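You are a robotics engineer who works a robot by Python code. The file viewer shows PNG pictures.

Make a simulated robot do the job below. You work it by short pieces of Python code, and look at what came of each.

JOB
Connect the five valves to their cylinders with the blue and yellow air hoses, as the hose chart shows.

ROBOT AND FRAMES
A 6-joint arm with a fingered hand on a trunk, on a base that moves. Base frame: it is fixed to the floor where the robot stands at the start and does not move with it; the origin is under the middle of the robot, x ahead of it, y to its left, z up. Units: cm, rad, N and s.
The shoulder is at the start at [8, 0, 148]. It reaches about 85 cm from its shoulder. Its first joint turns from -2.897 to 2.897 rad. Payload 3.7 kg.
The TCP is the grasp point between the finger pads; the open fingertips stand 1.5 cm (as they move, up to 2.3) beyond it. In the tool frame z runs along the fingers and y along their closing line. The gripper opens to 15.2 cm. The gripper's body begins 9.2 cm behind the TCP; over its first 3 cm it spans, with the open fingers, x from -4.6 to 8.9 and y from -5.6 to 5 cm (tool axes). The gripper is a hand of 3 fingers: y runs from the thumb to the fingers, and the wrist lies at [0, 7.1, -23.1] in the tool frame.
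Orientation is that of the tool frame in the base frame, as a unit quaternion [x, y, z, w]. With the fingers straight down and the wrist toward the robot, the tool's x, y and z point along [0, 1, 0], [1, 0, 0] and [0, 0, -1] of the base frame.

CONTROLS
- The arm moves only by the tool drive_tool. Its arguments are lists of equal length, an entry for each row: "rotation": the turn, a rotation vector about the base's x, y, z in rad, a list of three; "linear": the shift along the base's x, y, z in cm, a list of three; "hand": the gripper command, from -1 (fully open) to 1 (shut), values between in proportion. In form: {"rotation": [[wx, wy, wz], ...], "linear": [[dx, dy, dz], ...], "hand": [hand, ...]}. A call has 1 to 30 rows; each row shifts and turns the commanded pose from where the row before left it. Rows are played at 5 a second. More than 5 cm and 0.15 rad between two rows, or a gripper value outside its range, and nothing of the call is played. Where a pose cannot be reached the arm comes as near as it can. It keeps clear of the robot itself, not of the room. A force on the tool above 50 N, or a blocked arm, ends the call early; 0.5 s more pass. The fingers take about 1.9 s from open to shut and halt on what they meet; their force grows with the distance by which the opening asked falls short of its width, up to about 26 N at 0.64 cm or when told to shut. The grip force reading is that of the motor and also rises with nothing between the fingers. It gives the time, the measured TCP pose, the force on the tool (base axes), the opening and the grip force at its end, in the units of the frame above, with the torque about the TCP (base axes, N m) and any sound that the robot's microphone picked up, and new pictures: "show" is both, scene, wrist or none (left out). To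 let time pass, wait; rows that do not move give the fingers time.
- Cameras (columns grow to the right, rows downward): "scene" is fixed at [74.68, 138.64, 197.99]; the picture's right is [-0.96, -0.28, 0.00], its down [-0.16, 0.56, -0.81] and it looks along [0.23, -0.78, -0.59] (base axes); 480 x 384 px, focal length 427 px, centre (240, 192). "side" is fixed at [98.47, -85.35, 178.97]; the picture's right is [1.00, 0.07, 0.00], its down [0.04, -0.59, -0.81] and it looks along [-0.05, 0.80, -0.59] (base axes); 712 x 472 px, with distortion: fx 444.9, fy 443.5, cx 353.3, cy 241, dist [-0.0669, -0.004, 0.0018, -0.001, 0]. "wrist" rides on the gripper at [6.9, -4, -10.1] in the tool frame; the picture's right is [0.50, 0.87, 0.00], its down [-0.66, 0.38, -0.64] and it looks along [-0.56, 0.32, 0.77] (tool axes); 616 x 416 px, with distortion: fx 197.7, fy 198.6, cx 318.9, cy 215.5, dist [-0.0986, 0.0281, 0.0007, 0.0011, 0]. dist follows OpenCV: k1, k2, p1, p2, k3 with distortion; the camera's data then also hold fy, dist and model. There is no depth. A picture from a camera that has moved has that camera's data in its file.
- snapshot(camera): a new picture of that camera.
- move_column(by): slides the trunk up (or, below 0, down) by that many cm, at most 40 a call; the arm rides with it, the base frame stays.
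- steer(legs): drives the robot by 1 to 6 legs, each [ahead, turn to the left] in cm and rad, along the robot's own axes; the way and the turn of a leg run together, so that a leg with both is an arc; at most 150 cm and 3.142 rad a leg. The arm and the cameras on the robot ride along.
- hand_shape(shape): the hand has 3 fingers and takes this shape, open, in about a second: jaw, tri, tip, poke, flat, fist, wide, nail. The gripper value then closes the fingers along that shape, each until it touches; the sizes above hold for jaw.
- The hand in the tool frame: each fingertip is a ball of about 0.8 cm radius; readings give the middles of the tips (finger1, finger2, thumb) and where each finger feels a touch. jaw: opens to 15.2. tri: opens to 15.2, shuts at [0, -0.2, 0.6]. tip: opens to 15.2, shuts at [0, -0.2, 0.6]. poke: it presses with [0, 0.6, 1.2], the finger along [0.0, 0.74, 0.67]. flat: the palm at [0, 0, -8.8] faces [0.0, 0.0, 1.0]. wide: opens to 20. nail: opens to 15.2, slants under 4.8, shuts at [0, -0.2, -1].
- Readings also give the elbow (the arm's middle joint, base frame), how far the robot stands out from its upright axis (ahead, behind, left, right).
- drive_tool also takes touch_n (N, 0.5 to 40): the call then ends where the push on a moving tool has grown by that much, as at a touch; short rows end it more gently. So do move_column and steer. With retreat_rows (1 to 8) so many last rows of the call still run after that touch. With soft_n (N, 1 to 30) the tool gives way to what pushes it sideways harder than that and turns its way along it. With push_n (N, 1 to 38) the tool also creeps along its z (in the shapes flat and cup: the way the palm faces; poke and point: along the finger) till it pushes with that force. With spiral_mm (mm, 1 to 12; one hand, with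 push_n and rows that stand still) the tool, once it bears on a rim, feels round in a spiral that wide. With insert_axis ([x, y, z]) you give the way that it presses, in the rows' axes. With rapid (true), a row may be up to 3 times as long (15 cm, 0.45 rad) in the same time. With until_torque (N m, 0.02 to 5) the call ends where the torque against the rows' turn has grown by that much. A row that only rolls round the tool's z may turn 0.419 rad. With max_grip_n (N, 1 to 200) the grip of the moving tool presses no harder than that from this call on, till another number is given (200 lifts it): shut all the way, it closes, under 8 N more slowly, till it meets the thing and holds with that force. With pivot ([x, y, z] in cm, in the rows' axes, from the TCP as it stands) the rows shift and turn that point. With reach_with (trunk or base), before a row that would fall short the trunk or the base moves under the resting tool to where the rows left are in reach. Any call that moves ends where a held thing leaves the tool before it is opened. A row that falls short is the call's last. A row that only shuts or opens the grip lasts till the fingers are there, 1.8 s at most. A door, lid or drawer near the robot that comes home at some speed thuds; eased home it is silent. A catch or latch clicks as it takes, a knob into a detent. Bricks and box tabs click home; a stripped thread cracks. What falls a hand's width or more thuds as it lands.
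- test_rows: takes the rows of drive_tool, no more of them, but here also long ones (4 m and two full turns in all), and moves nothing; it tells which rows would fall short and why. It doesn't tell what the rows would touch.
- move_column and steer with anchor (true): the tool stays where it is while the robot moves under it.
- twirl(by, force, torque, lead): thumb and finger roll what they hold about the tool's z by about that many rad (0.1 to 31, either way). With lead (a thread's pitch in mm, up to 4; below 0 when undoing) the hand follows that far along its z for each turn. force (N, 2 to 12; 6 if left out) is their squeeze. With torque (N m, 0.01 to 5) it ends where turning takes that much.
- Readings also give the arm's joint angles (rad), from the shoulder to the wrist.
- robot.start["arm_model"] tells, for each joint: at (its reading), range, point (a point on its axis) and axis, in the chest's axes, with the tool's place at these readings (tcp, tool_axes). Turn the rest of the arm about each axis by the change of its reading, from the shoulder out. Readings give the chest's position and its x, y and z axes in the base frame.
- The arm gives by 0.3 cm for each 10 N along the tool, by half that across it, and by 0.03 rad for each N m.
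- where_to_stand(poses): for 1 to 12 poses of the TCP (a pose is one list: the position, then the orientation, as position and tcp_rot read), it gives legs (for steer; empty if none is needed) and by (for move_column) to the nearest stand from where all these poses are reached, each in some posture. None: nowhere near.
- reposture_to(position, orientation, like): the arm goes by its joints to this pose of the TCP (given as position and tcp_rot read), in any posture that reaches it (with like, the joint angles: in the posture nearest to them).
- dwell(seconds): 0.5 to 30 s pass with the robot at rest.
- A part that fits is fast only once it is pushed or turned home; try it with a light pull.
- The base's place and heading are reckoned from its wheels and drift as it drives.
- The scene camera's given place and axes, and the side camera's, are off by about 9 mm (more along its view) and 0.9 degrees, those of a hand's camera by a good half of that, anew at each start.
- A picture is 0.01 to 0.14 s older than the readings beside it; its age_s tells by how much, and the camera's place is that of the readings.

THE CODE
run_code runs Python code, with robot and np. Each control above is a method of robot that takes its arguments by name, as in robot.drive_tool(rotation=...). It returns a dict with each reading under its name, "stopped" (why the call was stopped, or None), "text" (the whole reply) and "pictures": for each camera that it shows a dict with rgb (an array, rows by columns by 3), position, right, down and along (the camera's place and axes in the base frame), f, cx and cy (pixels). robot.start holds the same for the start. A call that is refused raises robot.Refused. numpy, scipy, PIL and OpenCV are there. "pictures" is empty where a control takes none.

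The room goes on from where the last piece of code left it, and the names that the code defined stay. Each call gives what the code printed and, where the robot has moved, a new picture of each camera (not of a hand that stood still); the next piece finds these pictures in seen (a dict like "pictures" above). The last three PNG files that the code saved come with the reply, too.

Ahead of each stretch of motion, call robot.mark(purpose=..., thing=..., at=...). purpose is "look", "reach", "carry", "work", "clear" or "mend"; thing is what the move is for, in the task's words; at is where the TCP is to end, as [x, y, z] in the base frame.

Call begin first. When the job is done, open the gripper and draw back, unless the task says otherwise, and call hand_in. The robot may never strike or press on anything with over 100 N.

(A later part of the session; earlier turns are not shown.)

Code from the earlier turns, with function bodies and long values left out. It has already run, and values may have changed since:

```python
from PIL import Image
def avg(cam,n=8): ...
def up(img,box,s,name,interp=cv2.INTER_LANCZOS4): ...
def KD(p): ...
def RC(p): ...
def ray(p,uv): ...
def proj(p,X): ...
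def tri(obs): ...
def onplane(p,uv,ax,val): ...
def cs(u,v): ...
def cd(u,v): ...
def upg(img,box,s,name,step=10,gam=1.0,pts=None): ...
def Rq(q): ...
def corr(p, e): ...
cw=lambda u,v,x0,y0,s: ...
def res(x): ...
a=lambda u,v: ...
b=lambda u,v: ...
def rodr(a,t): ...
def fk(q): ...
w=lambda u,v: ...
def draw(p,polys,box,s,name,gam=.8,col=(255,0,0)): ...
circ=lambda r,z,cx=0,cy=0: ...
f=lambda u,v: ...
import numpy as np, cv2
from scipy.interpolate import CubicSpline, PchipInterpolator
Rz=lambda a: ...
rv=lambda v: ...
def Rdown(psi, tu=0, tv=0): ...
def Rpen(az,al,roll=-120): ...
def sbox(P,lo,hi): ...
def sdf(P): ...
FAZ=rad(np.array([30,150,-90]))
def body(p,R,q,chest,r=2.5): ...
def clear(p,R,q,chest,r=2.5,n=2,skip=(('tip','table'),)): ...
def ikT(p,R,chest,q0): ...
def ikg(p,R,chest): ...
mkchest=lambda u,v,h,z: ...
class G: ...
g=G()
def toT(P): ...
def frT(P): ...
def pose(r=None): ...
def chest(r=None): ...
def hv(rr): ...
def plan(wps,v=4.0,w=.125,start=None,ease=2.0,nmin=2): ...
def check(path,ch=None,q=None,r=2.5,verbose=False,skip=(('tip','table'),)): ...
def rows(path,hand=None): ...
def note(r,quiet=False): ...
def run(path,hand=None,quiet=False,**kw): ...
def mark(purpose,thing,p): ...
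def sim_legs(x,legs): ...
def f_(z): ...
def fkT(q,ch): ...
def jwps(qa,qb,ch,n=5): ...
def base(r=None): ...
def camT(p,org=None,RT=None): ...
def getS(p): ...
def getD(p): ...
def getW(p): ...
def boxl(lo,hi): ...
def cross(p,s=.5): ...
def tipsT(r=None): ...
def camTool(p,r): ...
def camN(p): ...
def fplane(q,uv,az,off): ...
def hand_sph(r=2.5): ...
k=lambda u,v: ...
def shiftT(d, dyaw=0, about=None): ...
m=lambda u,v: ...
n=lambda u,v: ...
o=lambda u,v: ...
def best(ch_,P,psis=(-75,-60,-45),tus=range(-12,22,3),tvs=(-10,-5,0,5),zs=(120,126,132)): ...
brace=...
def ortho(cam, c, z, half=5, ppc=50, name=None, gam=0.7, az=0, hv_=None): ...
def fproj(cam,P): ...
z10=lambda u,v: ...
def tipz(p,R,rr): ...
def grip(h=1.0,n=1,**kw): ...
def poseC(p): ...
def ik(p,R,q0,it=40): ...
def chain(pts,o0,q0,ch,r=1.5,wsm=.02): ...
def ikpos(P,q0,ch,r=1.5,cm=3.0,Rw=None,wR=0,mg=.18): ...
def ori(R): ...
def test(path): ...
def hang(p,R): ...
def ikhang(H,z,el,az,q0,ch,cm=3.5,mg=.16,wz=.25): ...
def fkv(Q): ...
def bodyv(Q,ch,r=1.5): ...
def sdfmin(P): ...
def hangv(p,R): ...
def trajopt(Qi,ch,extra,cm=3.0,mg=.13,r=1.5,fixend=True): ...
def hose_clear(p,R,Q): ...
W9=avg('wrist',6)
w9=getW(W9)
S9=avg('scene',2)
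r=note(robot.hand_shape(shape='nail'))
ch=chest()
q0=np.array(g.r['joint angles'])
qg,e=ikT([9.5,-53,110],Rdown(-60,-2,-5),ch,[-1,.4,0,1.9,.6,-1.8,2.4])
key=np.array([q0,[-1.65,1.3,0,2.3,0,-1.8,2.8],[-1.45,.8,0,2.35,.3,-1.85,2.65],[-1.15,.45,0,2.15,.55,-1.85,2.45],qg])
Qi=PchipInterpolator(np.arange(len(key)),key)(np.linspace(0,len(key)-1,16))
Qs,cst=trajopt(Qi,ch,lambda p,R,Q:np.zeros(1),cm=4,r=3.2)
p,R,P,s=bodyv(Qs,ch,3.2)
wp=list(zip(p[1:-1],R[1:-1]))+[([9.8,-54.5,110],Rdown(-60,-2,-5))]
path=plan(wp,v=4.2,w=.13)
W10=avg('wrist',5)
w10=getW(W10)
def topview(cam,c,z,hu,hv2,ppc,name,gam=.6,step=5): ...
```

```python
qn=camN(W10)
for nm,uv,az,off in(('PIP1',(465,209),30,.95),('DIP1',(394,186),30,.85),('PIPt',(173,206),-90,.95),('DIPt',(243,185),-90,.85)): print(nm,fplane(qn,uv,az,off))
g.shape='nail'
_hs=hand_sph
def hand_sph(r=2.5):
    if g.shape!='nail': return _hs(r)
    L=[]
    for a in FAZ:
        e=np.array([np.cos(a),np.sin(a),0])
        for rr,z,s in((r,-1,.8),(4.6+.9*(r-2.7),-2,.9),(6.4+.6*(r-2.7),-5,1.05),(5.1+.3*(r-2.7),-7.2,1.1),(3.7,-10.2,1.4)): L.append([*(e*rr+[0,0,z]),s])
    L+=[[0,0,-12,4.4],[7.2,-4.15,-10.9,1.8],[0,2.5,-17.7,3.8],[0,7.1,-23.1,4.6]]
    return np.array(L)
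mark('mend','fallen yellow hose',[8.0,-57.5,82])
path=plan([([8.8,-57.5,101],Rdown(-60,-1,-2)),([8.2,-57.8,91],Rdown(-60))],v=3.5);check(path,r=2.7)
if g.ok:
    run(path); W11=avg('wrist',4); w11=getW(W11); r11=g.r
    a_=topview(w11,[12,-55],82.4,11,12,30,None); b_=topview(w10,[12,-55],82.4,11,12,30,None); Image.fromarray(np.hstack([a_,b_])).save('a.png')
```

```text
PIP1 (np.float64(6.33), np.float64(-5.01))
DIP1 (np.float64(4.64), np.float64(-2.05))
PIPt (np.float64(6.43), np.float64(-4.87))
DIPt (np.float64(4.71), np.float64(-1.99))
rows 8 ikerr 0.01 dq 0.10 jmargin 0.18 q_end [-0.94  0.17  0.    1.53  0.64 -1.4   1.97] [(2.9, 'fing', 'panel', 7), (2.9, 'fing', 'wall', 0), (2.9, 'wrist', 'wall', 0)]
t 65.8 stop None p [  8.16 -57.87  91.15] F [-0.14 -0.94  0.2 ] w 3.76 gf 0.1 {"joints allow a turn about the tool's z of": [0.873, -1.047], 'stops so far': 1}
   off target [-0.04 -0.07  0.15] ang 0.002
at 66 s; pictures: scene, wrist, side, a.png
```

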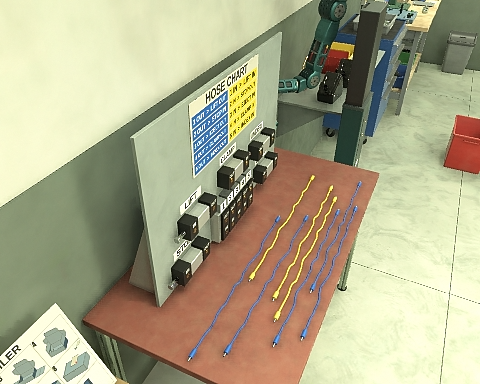

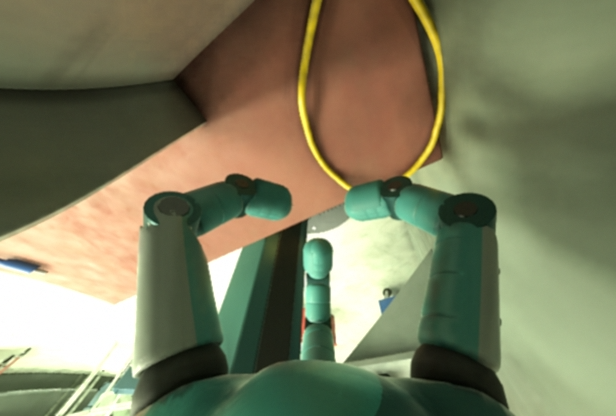

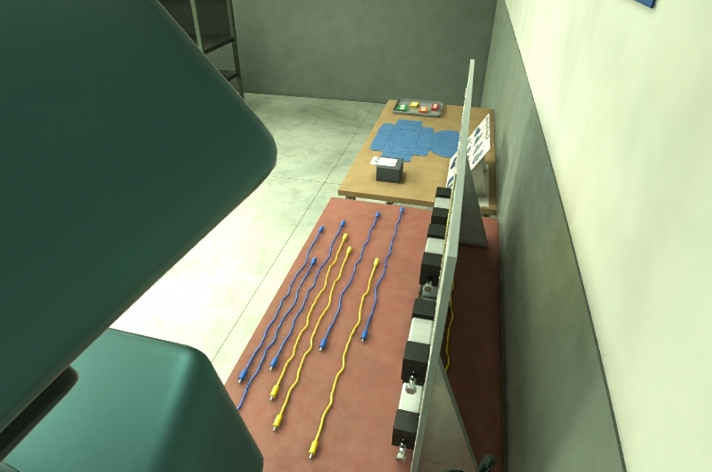

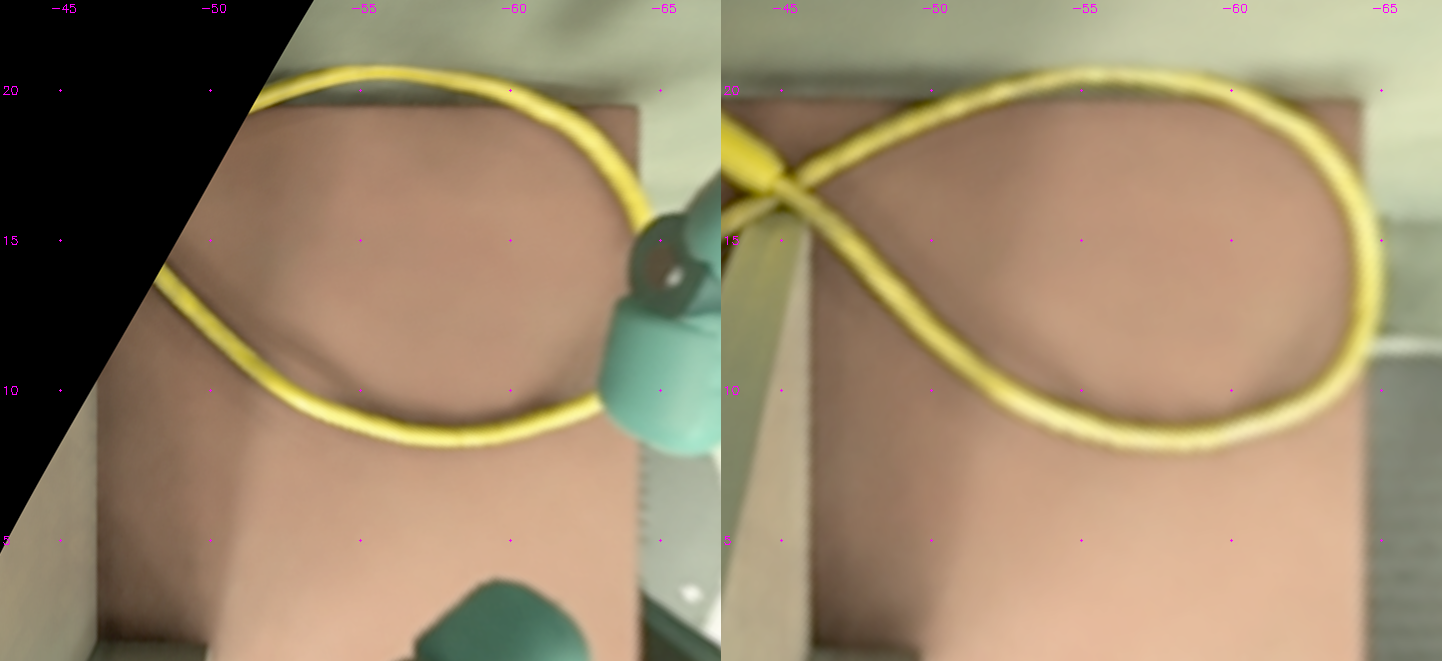

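```python
path=plan([([8.1,-58.3,85],Rdown(-60),3),([8.05,-58.3,82.3],Rdown(-60),1.2)]);check(path,r=2.7,skip=(('tip','table'),('fing','table')))
run(path)
r=grip(g.hand,n=2,push_n=3); print(poseC(robot.snapshot(camera='wrist')['pictures']['wrist'])[0])
r=grip(1.0,n=1,push_n=3,max_grip_n=6)
W12=avg('wrist',3); upg(W12['rgb'],(240,130,400,280),7,'a.png',gam=.7)
```

```text
rows 7 ikerr 0.00 dq 0.10 jmargin 0.62 q_end [-0.93  0.2   0.    1.14  0.71 -1.13  1.74] [(2.9, 'fing', 'panel', 0), (3.2, 'cam', 'brace', 5), (3.7, 'wrist', 'wall', 0)]
t 67.4 stop None p [  8.2  -58.48  82.28] F [0.15 0.33 1.1 ] w 3.76 gf 0.2 {"joints allow a turn about the tool's z of": [0.873, -1.396], 'stops so far': 1}
   off target [ 0.15 -0.18 -0.02] ang 0.002
t 68.0 stop None p [  8.39 -58.35  82.17] F [ 1.3  -0.48  0.  ] w 3.76 gf 0.1 {'mean force': [0.19, 0.34, -0.3], "joints allow a turn about the tool's z of": [0.873, -1.396], 'stops so far': 1}
   tips [[2.23, 1.29, -0.98], [-2.33, 1.34, -1.0], [-0.03, -2.73, -1.01]]
[  8.3  -58.38  82.02]
t 70.0 stop None p [  8.18 -58.3   82.11] F [-0.41 -0.58  2.9 ] w 0.23 gf 5.9 {"joints allow a turn about the tool's z of": [0.873, -1.222], 'stops so far': 1}
   tips [[0.93, 0.49, -0.86], [-0.89, 0.47, -0.78], [-0.03, -1.22, -0.89]]
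at 70 s; pictures: scene, wrist, side, a.png
```

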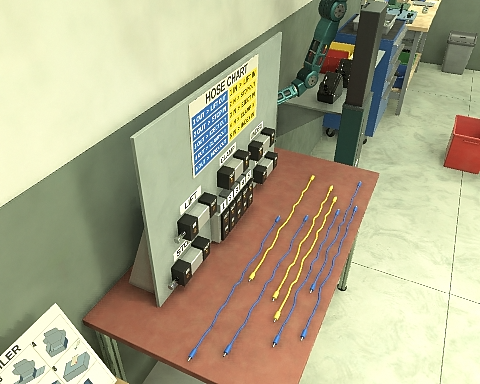

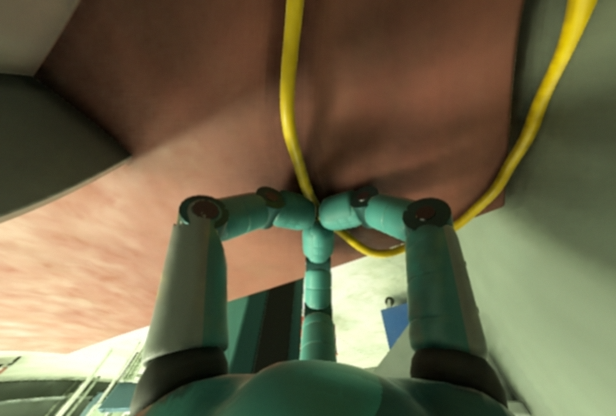

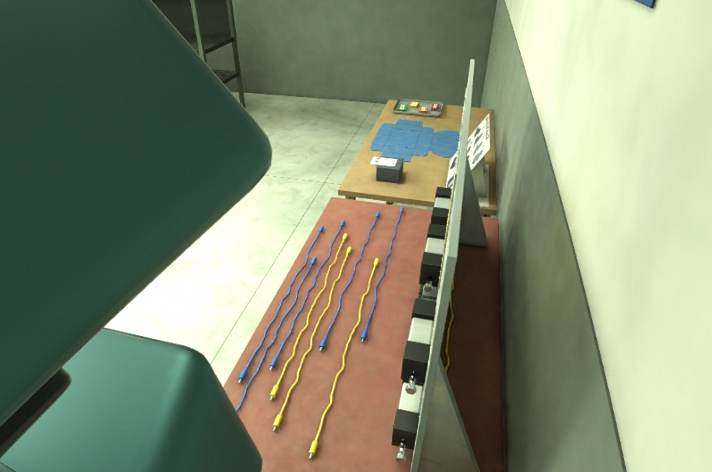

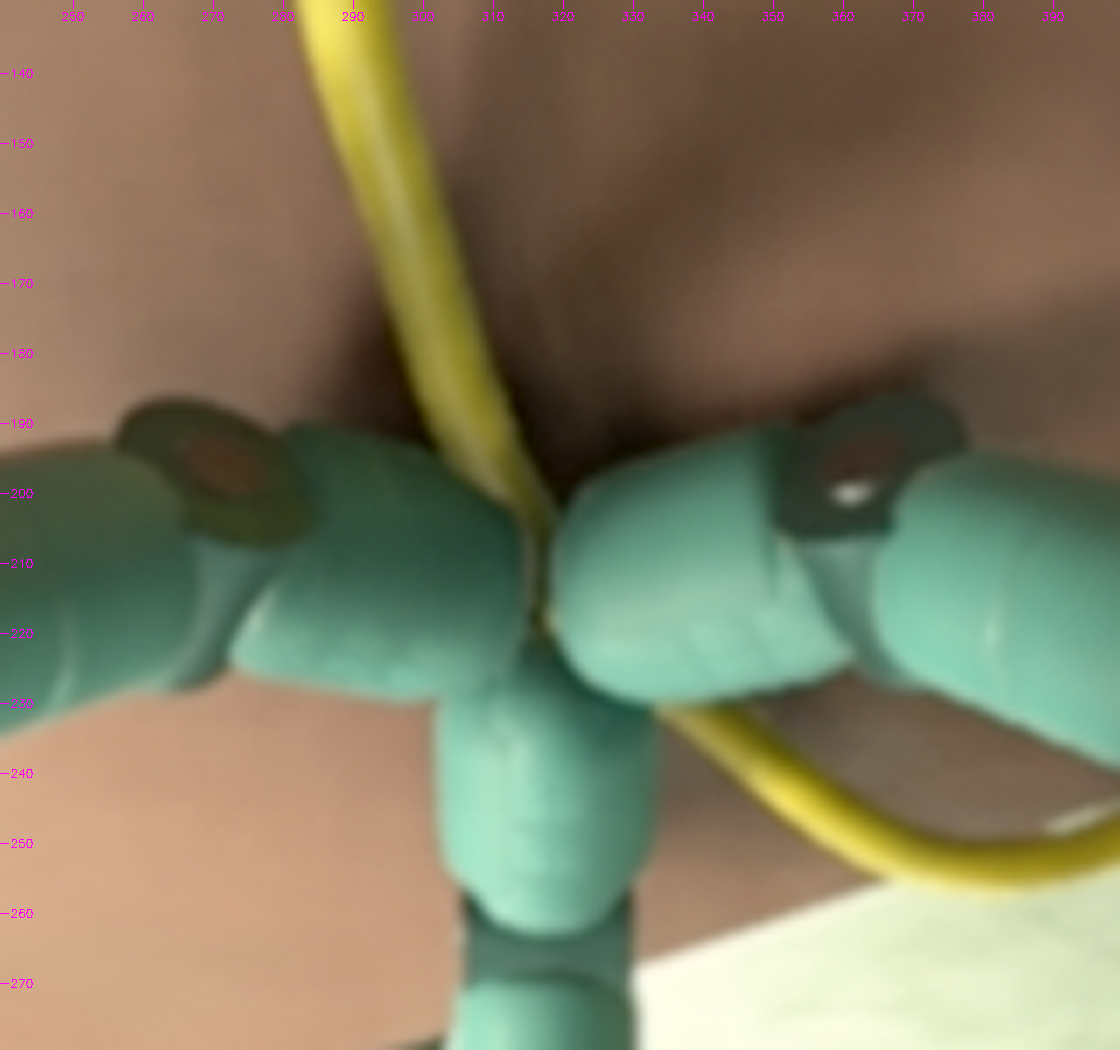

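```python
path=plan([([8.1,-58.4,83.3],Rdown(-60),.8),([3.5,-60.8,84.5],Rdown(-63),2)]);check(path,r=1.1,skip=(('tip','table'),('fing','table')))
run(path); print(g.r['fingertips'])
W12=avg('wrist',2); upg(W12['rgb'],(240,130,400,280),7,'a.png',gam=.7)
```

```text
rows 7 ikerr 0.01 dq 0.09 jmargin 0.82 q_end [-1.02  0.03  0.    1.46  0.64 -1.16  1.95] [(3.2, 'cam', 'brace', 0), (3.7, 'wrist', 'wall', 0), (3.9, 'fing', 'panel', 4)]
t 71.7 stop None p [  3.47 -60.8   84.38] F [-0.25  0.26 -0.3 ] w 0.24 gf 5.8 {"joints allow a turn about the tool's z of": [0.698, -5.236], 'stops so far': 1}
   off target [-0.03  0.   -0.12] ang 0.004
[[0.83, 0.5, -0.88], [-0.89, 0.47, -0.78], [-0.08, -1.11, -0.9]]
at 72 s; pictures: scene, wrist, side, a.png
```

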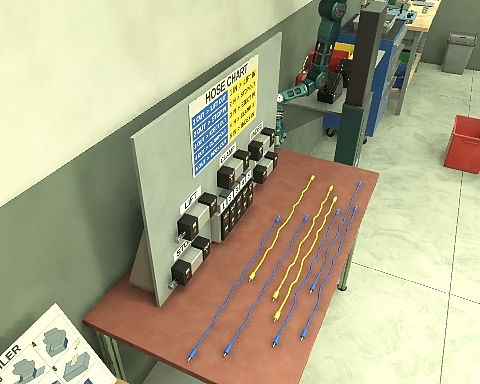

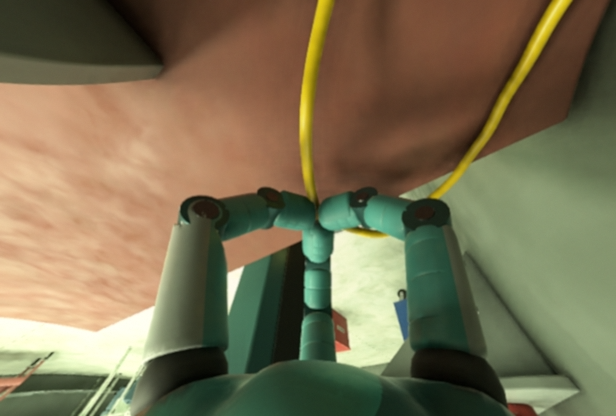

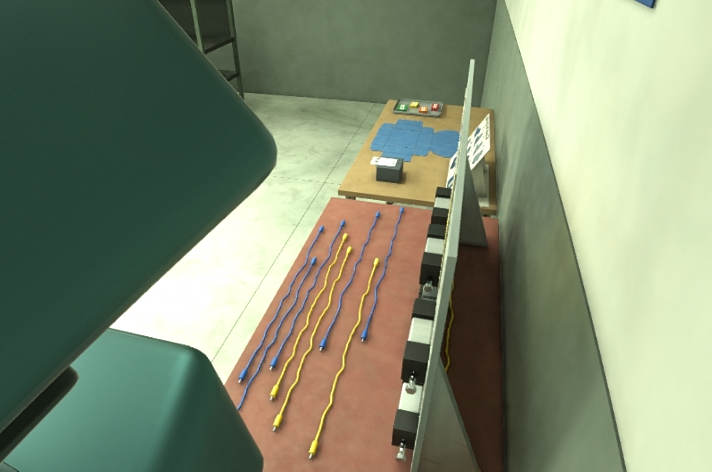

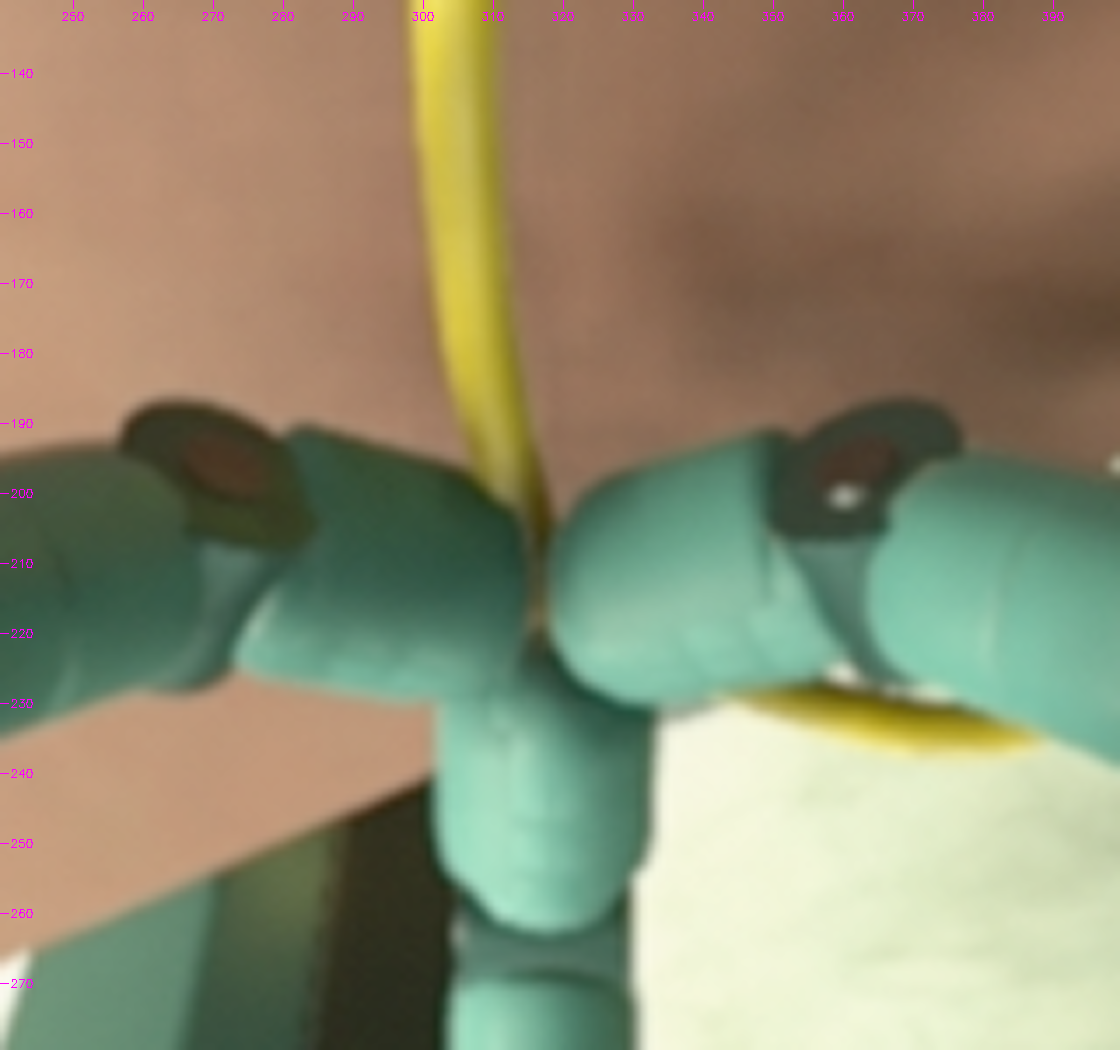

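```python
mark('carry','yellow hose from behind the panel',[-31.5,-60,82.3])
path=plan([([-6,-61.5,88],Rdown(-60)),([-15,-61,94],Rdown(-30,0,-3)),([-25,-60.5,95],Rdown(15,0,-6)),([-31.5,-60.3,89],Rdown(38,0,-6))],v=3,w=.11);check(path,r=1.1)
if g.ok and test(path):
    run(path); print(g.r['fingertips'])
```

```text
rows 21 ikerr 0.00 dq 0.13 jmargin 0.27 q_end [-2.02  0.25  0.    1.35  0.64 -1.65  1.37] [(2.3, 'cam', 'panel', 3), (3.5, 'fing', 'table', 0), (4.7, 'fing', 'panel', 0)]
every row is in reach
t 77.1 stop None p [-31.43 -60.23  89.11] F [0.56 0.3  0.2 ] w 0.12 gf 5.9 {"joints allow a turn about the tool's z of": [1.396, -0.873], 'stops so far': 1}
   off target [0.07 0.07 0.11] ang 0.008
[[0.83, 0.5, -0.88], [-0.89, 0.47, -0.78], [-0.01, -1.07, -1.02]]
at 77 s; pictures: scene, wrist, side
```

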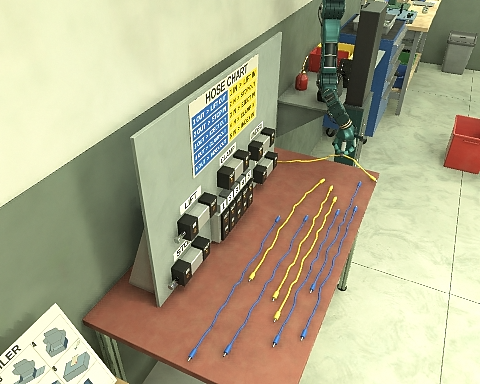

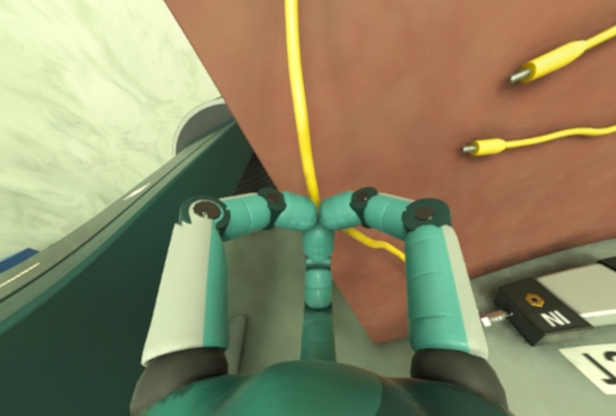

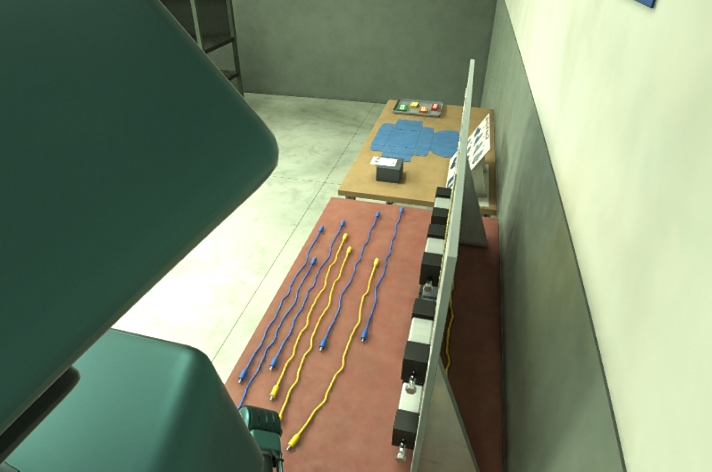

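```python
S_=avg('scene',2); s_=getS(S_); topview(s_,[-22,-48],82.6,33,22,14,'a.png',gam=.9)
path=plan([([-29.5,-60.3,85],Rdown(38,0,-5),2),([-28.5,-60.3,82.5],Rdown(38,0,-4),1.2)]);check(path,r=1.1,skip=(('tip','table'),('fing','table')))
run(path)
mark('clear','yellow hose',[-27,-60,95])
grip(1-2*3.6/15.2)
path=plan([([-28,-60.3,88],Rdown(30,0,-4),2.5),([-20,-61,98],Rdown(-5,0,-3))],v=4);check(path,r=2.7,skip=(('tip','table'),('fing','table')));run(path)
```

```text
rows 7 ikerr 0.01 dq 0.07 jmargin 0.36 q_end [-1.95  0.3   0.    1.02  0.64 -1.5   1.16] [(8.1, 'palm', 'table', 7), (9.8, 'cam', 'table', 7), (14.5, 'flange', 'table', 7)]
t 78.8 stop None p [-28.53 -60.34  82.33] F [-0.29 -0.66  0.4 ] w 0.12 gf 5.6 {"joints allow a turn about the tool's z of": [1.571, -2.269], 'stops so far': 1}
   off target [-0.03 -0.04 -0.17] ang 0.011
t 80.0 stop None p [-28.52 -60.35  82.35] F [ 0.34  0.97 -0.2 ] w 3.59 gf 0.0 {'mean force': [0.15, 0.29, 0.04], "joints allow a turn about the tool's z of": [1.571, -2.269], 'stops so far': 1}
   tips [[2.3, 1.31, -1.0], [-2.25, 1.32, -0.92], [-0.02, -2.75, -0.99]]
rows 10 ikerr 0.01 dq 0.13 jmargin 0.28 q_end [-1.7   0.04  0.    1.95  0.68 -1.72  1.97] [(7.9, 'palm', 'table', 0), (9.6, 'cam', 'table', 0), (13.5, 'wrist', 'panel', 10)]
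t 82.5 stop None p [-20.03 -61.03  98.09] F [-0.24  0.77  0.4 ] w 3.68 gf 0.0 {"joints allow a turn about the tool's z of": [1.047, -0.349], 'stops so far': 1}
   off target [-0.03 -0.03  0.09] ang 0.007
at 82 s; pictures: scene, wrist, side, a.png
```

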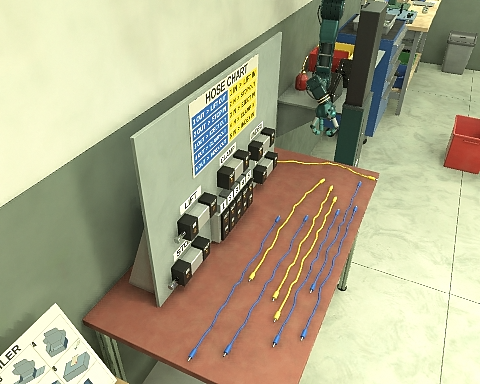

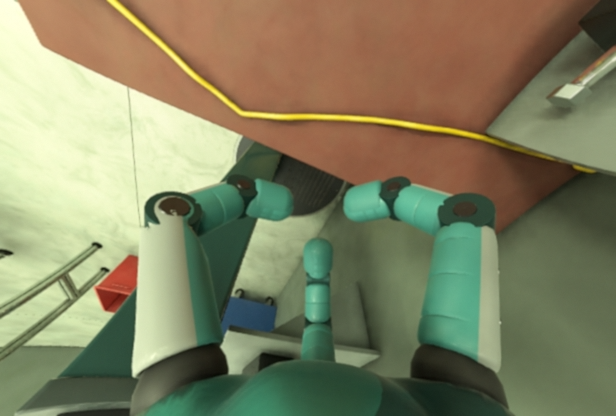

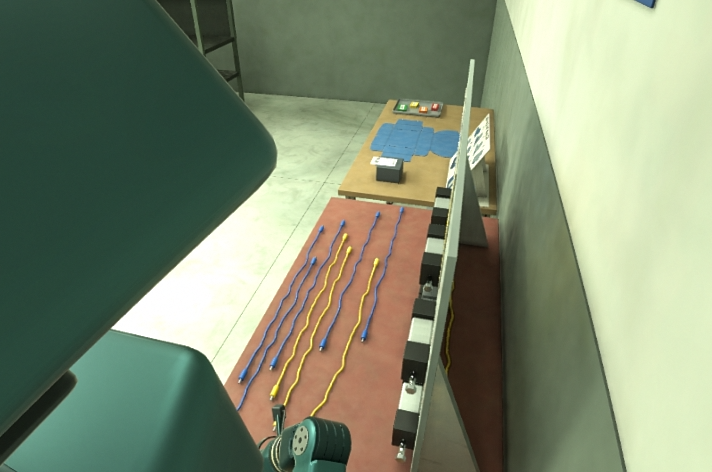

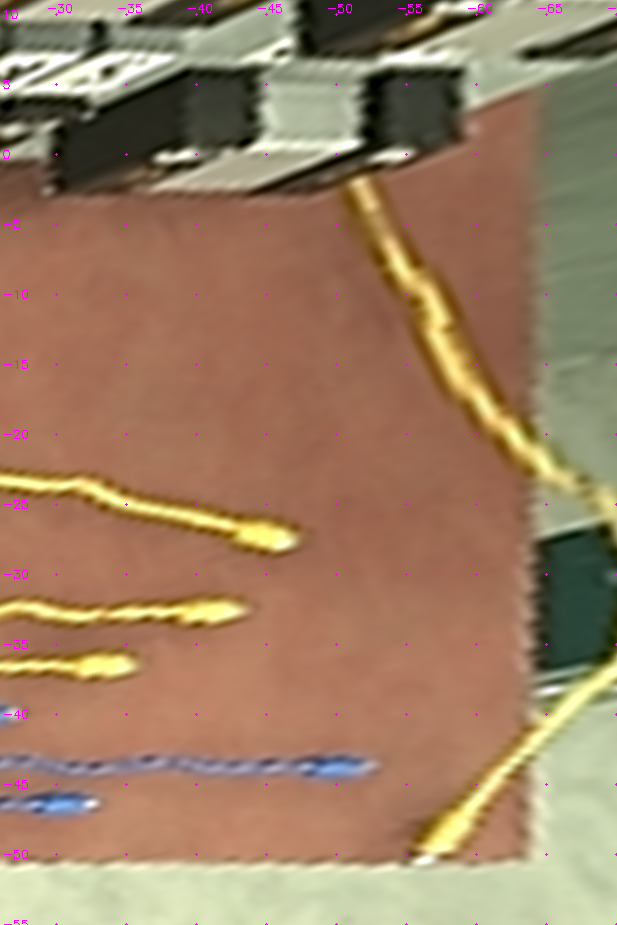

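```python
WALL=20.6
mark('reach','second yellow hose behind the panel',[5.3,-36,83.6])
r=note(robot.hand_shape(shape='jaw')); g.hand=-1.0; g.shape='jaw'
path=plan([([-8,-63,103],Rdown(-38,0,-3)),([5,-62,108],Rdown(-60,0,-3)),([9.6,-54,112],Rdown(-60,0,-4)),([10.2,-46,113],Rdown(-60,0,-4)),([9.5,-37.5,112],Rdown(-61,3,-4)),([6.5,-36,105.5],Rdown(-63,12,-4))],v=3.6); check(path,r=2.9,verbose=False)
pp,RR=path; print([clear(pp[i],RR[i],None,ch,max(2.7,8.4-i*.8),n=1) for i in range(8)])
if g.ok and test(path):
    run(path,hand=hv(2.7))
    W13=avg('wrist',4); w13=getW(W13); topview(w13,[10,-38],82.65,11,12,36,'a.png',step=2)
```

```text
t 83.4 stop None p [-20.08 -61.    98.06] F [-0.12  0.08  0.5 ] w 14.46 gf 0.1 {'stops so far': 1}
rows 20 ikerr 0.01 dq 0.22 jmargin 0.07 q_end [-1.12  0.84  0.    0.85  0.77 -1.27  2.21] [(1.6, 'wrist', 'wall', 19), (1.8, 'fing', 'brace', 19), (1.8, 'fing', 'panel', 20)]
[[(11.5, 'tip', 'EJECT')], [(11.8, 'tip', 'EJECT')], [(11.8, 'tip', 'EJECT')], [(11.4, 'fing', 'panel')], [(10.4, 'fing', 'panel')], [(8.8, 'cam', 'panel')], [(5.7, 'cam', 'panel')], [(3.6, 'cam', 'panel')]]
every row is in reach
t 88.1 stop None p [  6.61 -36.1  105.43] F [ 0.3   0.05 -0.5 ] w 3.74 gf 0.0 {"joints allow a turn about the tool's z of": [0.524, -0.349], 'stops so far': 1}
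   off target [ 0.11 -0.1  -0.07] ang 0.003
at 88 s; pictures: scene, wrist, side, a.png
```

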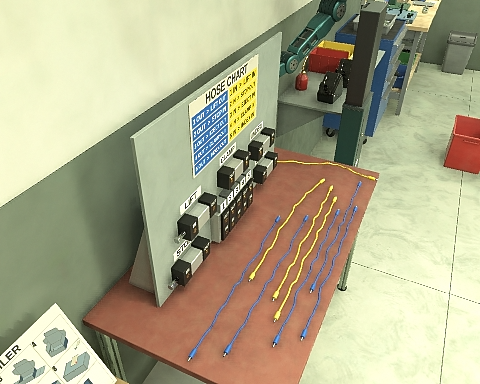

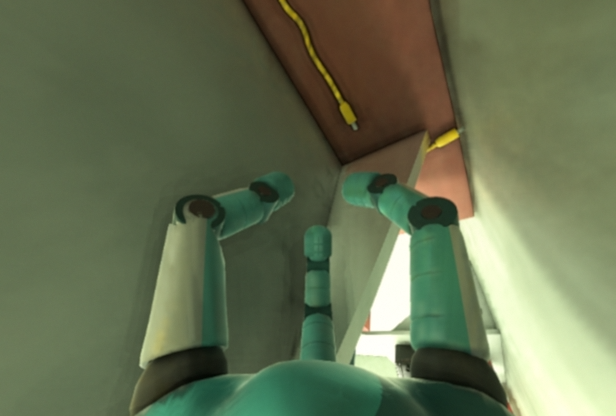

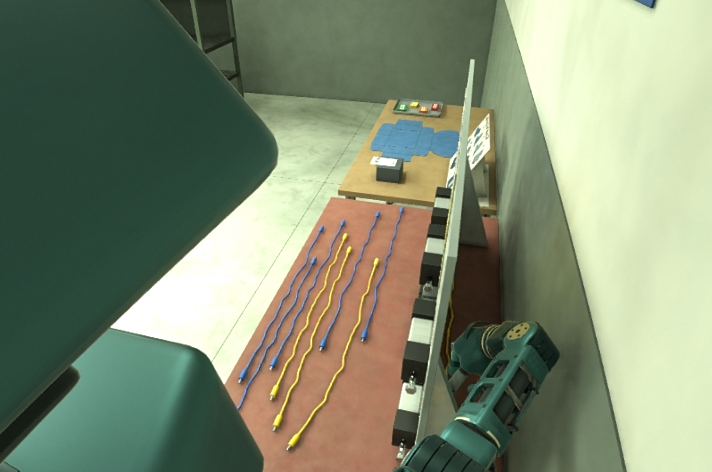

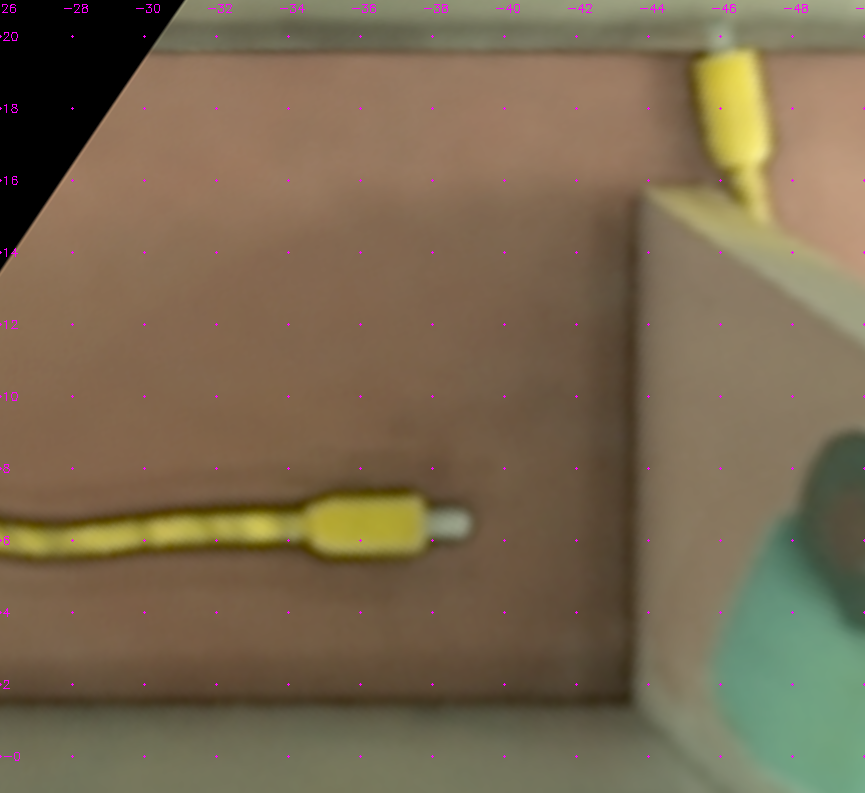

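```python
p,R=pose(); c,Rc=chest(); q=np.array(g.r['joint angles'])
print(clear(p+[0,0,-19],R,q,(c+[0,0,-19],Rc),2.7,n=3))
ch2=(c+[0,0,-19],Rc); Rg=Rdown(-61,11.5,-3); pg=np.array([6.2,-36.1,84.0]); print(tipz(pg,Rg,2.7))
path=plan([(pg,Rg,1.2)],start=(p+[0,0,-19],R)); check(path,ch=ch2,r=2.7,skip=(('tip','table'),('fing','table')))
if g.ok:
    note(robot.move_column(by=-19))
    path=plan([(pg,Rg,1.2)]); run(path); print(tipsT(),g.r['joint angles'])
```

```text
[(1.4, 'flange', 'brace'), (1.5, 'wrist', 'wall'), (1.6, 'fore', 'brace')]
[[  8.73 -36.1   82.87]
 [  4.71 -38.39  83.57]
 [  4.81 -33.72  83.8 ]]
rows 5 ikerr 0.01 dq 0.05 jmargin 0.67 q_end [-1.13  0.87  0.    0.71  0.79 -1.22  2.1 ] [(0.6, 'fore', 'brace', 4), (1.2, 'flange', 'brace', 3), (1.5, 'wrist', 'wall', 0)]
t 91.0 stop None p [  6.65 -36.17  86.5 ] F [ 0.21  0.54 -1.1 ] w 3.74 gf 0.2 {'stops so far': 1}
t 92.3 stop None p [  6.   -36.08  84.04] F [-0.13  0.18  0.4 ] w 3.74 gf 0.1 {'touch': [[2.0, 1.72, 1.57], None, None], "joints allow a turn about the tool's z of": [0.698, -0.175], 'stops so far': 1}
   off target [-0.2   0.02  0.04] ang 0.003
[[  8.4  -35.99  82.93]
 [  4.5  -38.38  83.56]
 [  4.53 -33.66  83.84]] [-1.131, 0.86, 0.0, 0.721, 0.791, -1.223, 2.108]
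at 92 s; pictures: scene, wrist, side
```

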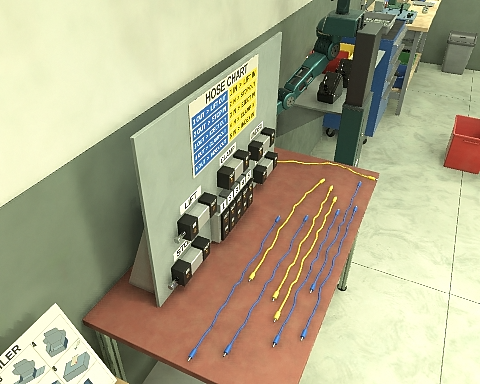

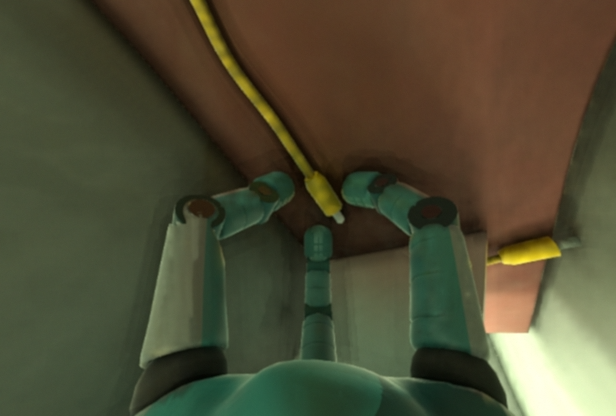

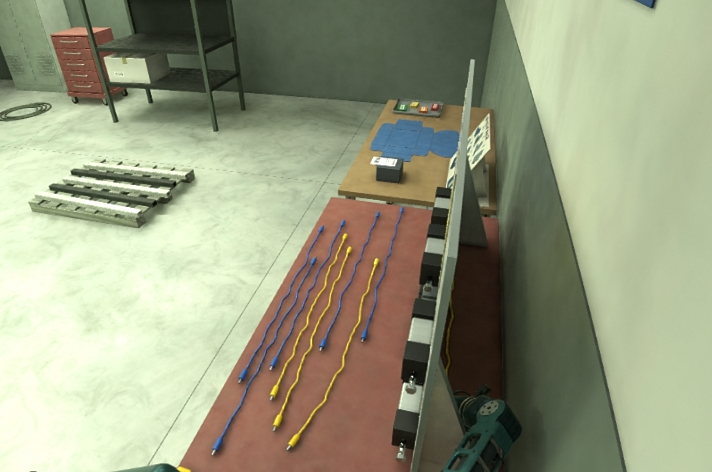

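```python
mark('carry','second yellow hose behind the panel',[-38,-52.5,83.7])
R1=Rdown(-60,5,-2.5);R2=Rdown(-60,0,-2)
path=plan([([8.4,-36.1,83.75],R1,1.0),([10.6,-36.1,83.62],R2,1.0)],w=.05); check(path,r=2.2,skip=(('tip','table'),('fing','table'))); print([tipz(p,R,2.2)[:,2].round(2).tolist() for p,R in zip(*path)])
if g.ok:
    run(path,hand=hv(2.25)); print(g.r['fingertips'])
    r=grip(1.0,max_grip_n=5)
    W14=avg('wrist',3); upg(W14['rgb'],(250,140,400,280),7,'a.png',gam=.6)
```

```text
rows 7 ikerr 0.00 dq 0.04 jmargin 0.64 q_end [-1.13  0.9   0.    0.68  0.62 -1.17  2.04] [(0.4, 'fore', 'brace', 1), (1.2, 'flange', 'brace', 0), (1.6, 'wrist', 'brace', 0)]
[[83.01, 83.58, 83.77], [83.0, 83.53, 83.72], [82.98, 83.4, 83.58], [82.96, 83.24, 83.42], [82.97, 83.12, 83.28], [82.99, 83.03, 83.17], [83.01, 82.97, 83.11], [83.02, 82.95, 83.09]]
t 94.2 stop None p [ 10.73 -35.93  83.45] F [-0.1  -0.02  0.2 ] w 2.5 gf 1.3 {'touch': [[0.91, 0.57, 0.8], None, [0.5, -1.54, 0.74]], "joints allow a turn about the tool's z of": [0.698, -0.175], 'stops so far': 1}
   off target [ 0.13  0.17 -0.17] ang 0.001
[[1.5, 0.83, 0.44], [-1.55, 0.88, 0.54], [-0.04, -2.09, 0.51]]
t 94.5 stop None p [ 10.72 -35.92  83.43] F [-0.1  -0.02  0.2 ] w 2.42 gf 2.5 {'mean force': [-0.01, -0.14, 0.7], 'touch': [[0.92, 0.6, 0.78], [-0.82, 0.97, 0.86], [0.46, -1.38, 0.8]], "joints allow a turn about the tool's z of": [0.698, -0.175], 'stops so far': 1}
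   tips [[1.5, 0.83, 0.44], [-1.55, 0.88, 0.54], [0.01, -1.95, 0.52]]
at 95 s; pictures: scene, wrist, side, a.png
```

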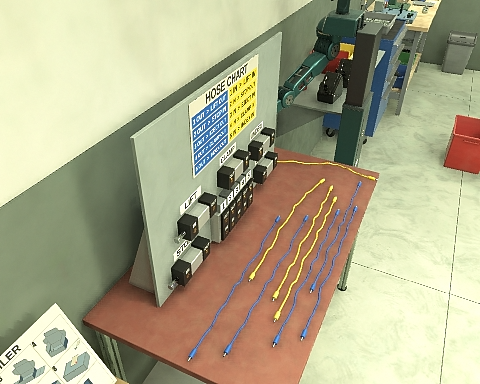

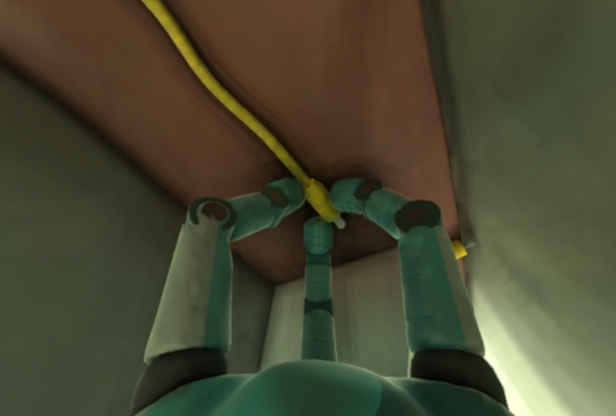

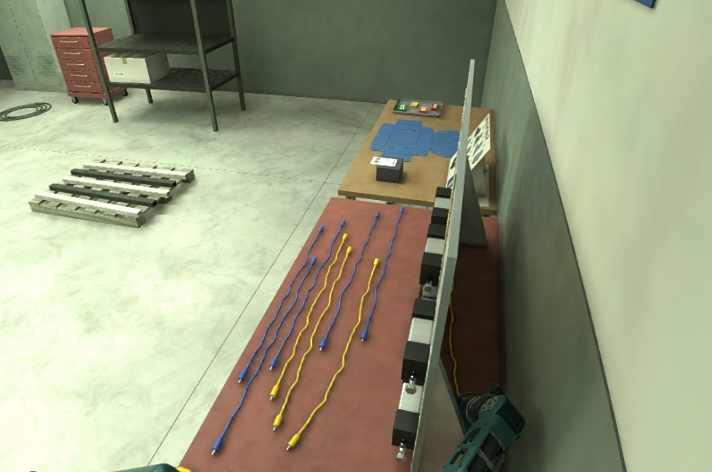

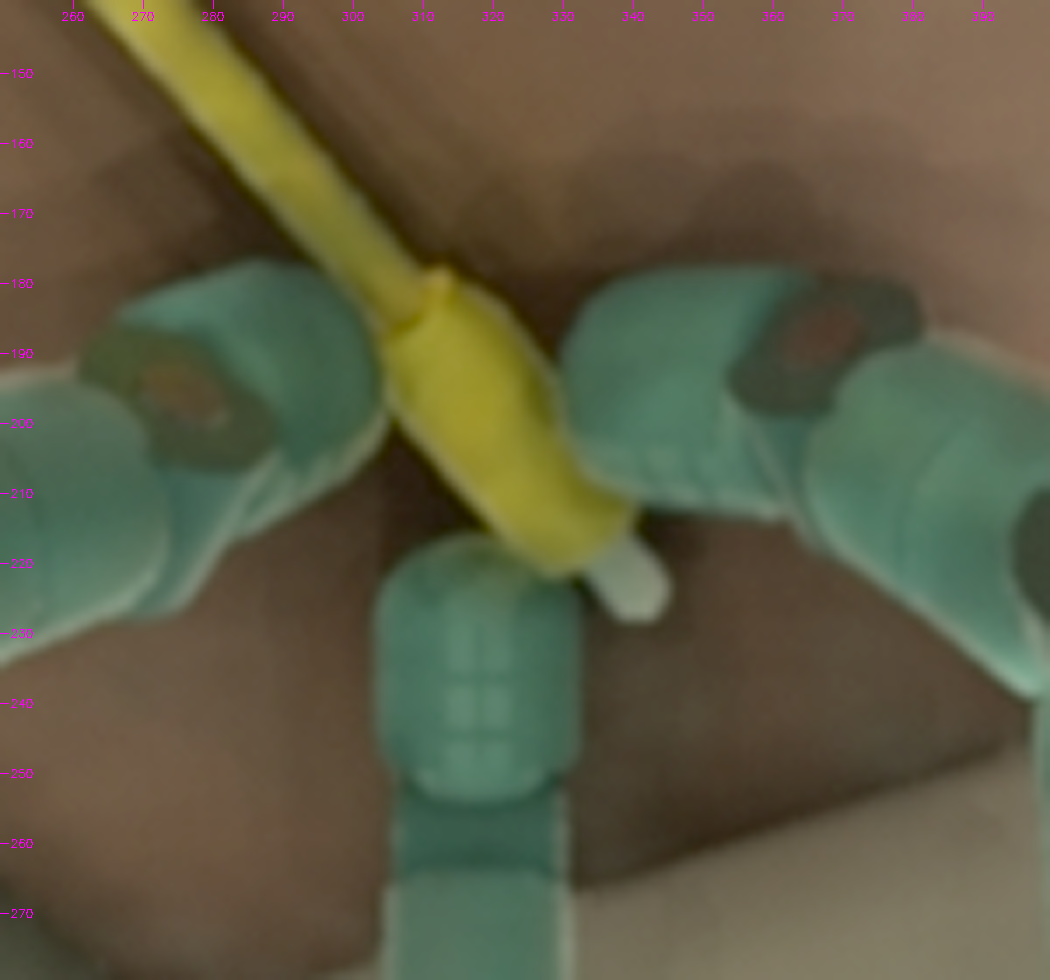

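```python
p,R=pose(); c,Rc=chest()
wpsY4=[([11.2,-38,110],Rdown(-60,-2,-5)),([11.3,-47,110.5],Rdown(-60,-2,-5)),([10.5,-56,106],Rdown(-60,-1,-4)),([4,-61.5,96],Rdown(-66,0,-2)),([-7,-60.5,92],Rdown(-90)),([-22,-56,90],Rdown(-118)),([-37,-52.8,88],Rdown(-135))]
path=plan(wpsY4,v=3.2,w=.11,start=(p+[0,0,19],R)); check(path,ch=(c+[0,0,19],Rc),r=1.9)
if g.ok:
    r=note(robot.move_column(by=19)); print(r['fingertips'])
    if not r['stopped']:
        path=plan(wpsY4,v=3.2,w=.11); r=run(path); print(r['fingertips'])
```

```text
rows 29 ikerr 52.79 dq 0.42 jmargin 0.00 q_end [-2.34  0.92  0.    0.34 -0.87 -1.16  3.  ] [(1.7, 'wrist', 'wall', 0), (2.6, 'fing', 'brace', 0), (3.4, 'fing', 'wall', 6)]
at 95 s; pictures: none, as the robot has not moved
```

```python
wpsY4=[([11.2,-38,110],Rdown(-60,-2,-5)),([11.3,-47,110.5],Rdown(-60,-2,-5)),([10.5,-56,106],Rdown(-60,-1,-4)),([4,-62,96],Rdown(-62,0,-2)),([-8,-62,93],Rdown(-62)),([-24,-59,93],Rdown(-58,3,-3)),([-38,-54,92],Rdown(-52,5,-6))]
path=plan(wpsY4,v=3.2,w=.11,start=(p+[0,0,19],R)); qe=check(path,ch=(c+[0,0,19],Rc),r=1.9)
for zc in(147.4,138,134): print(zc,ikT([-39,-51.5,83.6],Rdown(-50,3,-4),(np.r_[c[:2],zc],Rc),qe))
if g.ok:
    r=note(robot.move_column(by=19)); print(r['fingertips'])
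    if not r['stopped']:
        path=plan(wpsY4,v=3.2,w=.11); r=run(path); print(r['fingertips'])
```

```text
rows 29 ikerr 2.48 dq 0.21 jmargin 0.00 q_end [-2.2   0.25  0.    1.4   0.04 -0.82  3.  ] [(1.7, 'wrist', 'wall', 0), (2.6, 'fing', 'brace', 0), (3.0, 'cam', 'panel', 17)]
147.4 (array([-2.18,  0.48,  0.  ,  0.72,  0.14, -0.42,  2.95]), np.float64(0.0014068477513058664))
138 (array([-2.18,  0.37,  0.  ,  1.28,  0.08, -0.86,  3.  ]), np.float64(0.699670697258663))
134 (array([-2.18,  0.37,  0.  ,  1.42,  0.07, -1.01,  3.  ]), np.float64(1.0547714340269585))
at 95 s; pictures: none, as the robot has not moved
```

```python
wpsY4=wpsY4[:4]+[([-8,-62,93],Rdown(-60)),([-24,-59,93],Rdown(-46,3,-2)),([-38,-54,91],Rdown(-36,4,-3))]
path=plan(wpsY4,v=3.2,w=.11,start=(p+[0,0,19],R)); qe=check(path,ch=(c+[0,0,19],Rc),r=1.9)
print(ikT([-39,-51.5,83.6],Rdown(-36,3,-3),(np.r_[c[:2],147.4],Rc),qe))
if g.ok:
    r=note(robot.move_column(by=19)); print(r['fingertips'])
    if not r['stopped']:
        path=plan(wpsY4,v=3.2,w=.11); r=run(path); print(r['fingertips'])
```

```text
rows 29 ikerr 0.01 dq 0.21 jmargin 0.24 q_end [-2.14  0.3   0.    1.3   0.34 -0.88  2.65] [(1.7, 'wrist', 'wall', 0), (2.6, 'fing', 'brace', 0), (3.0, 'cam', 'panel', 17)]
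(array([-2.14,  0.52,  0.  ,  0.65,  0.55, -0.5 ,  2.37]), np.float64(0.0027800098039614716))
t 96.0 stop the held thing left the tool; the commanded pose is now the measured one p [ 10.85 -35.94  89.66] F [-0.27  0.36  0.  ] w 1.91 gf 4.1 {'stops so far': 1}
[[1.02, 0.69, 0.38], [-1.06, 0.66, 0.26], [-0.03, -1.33, 0.43]]
at 96 s; pictures: scene, wrist, side
```

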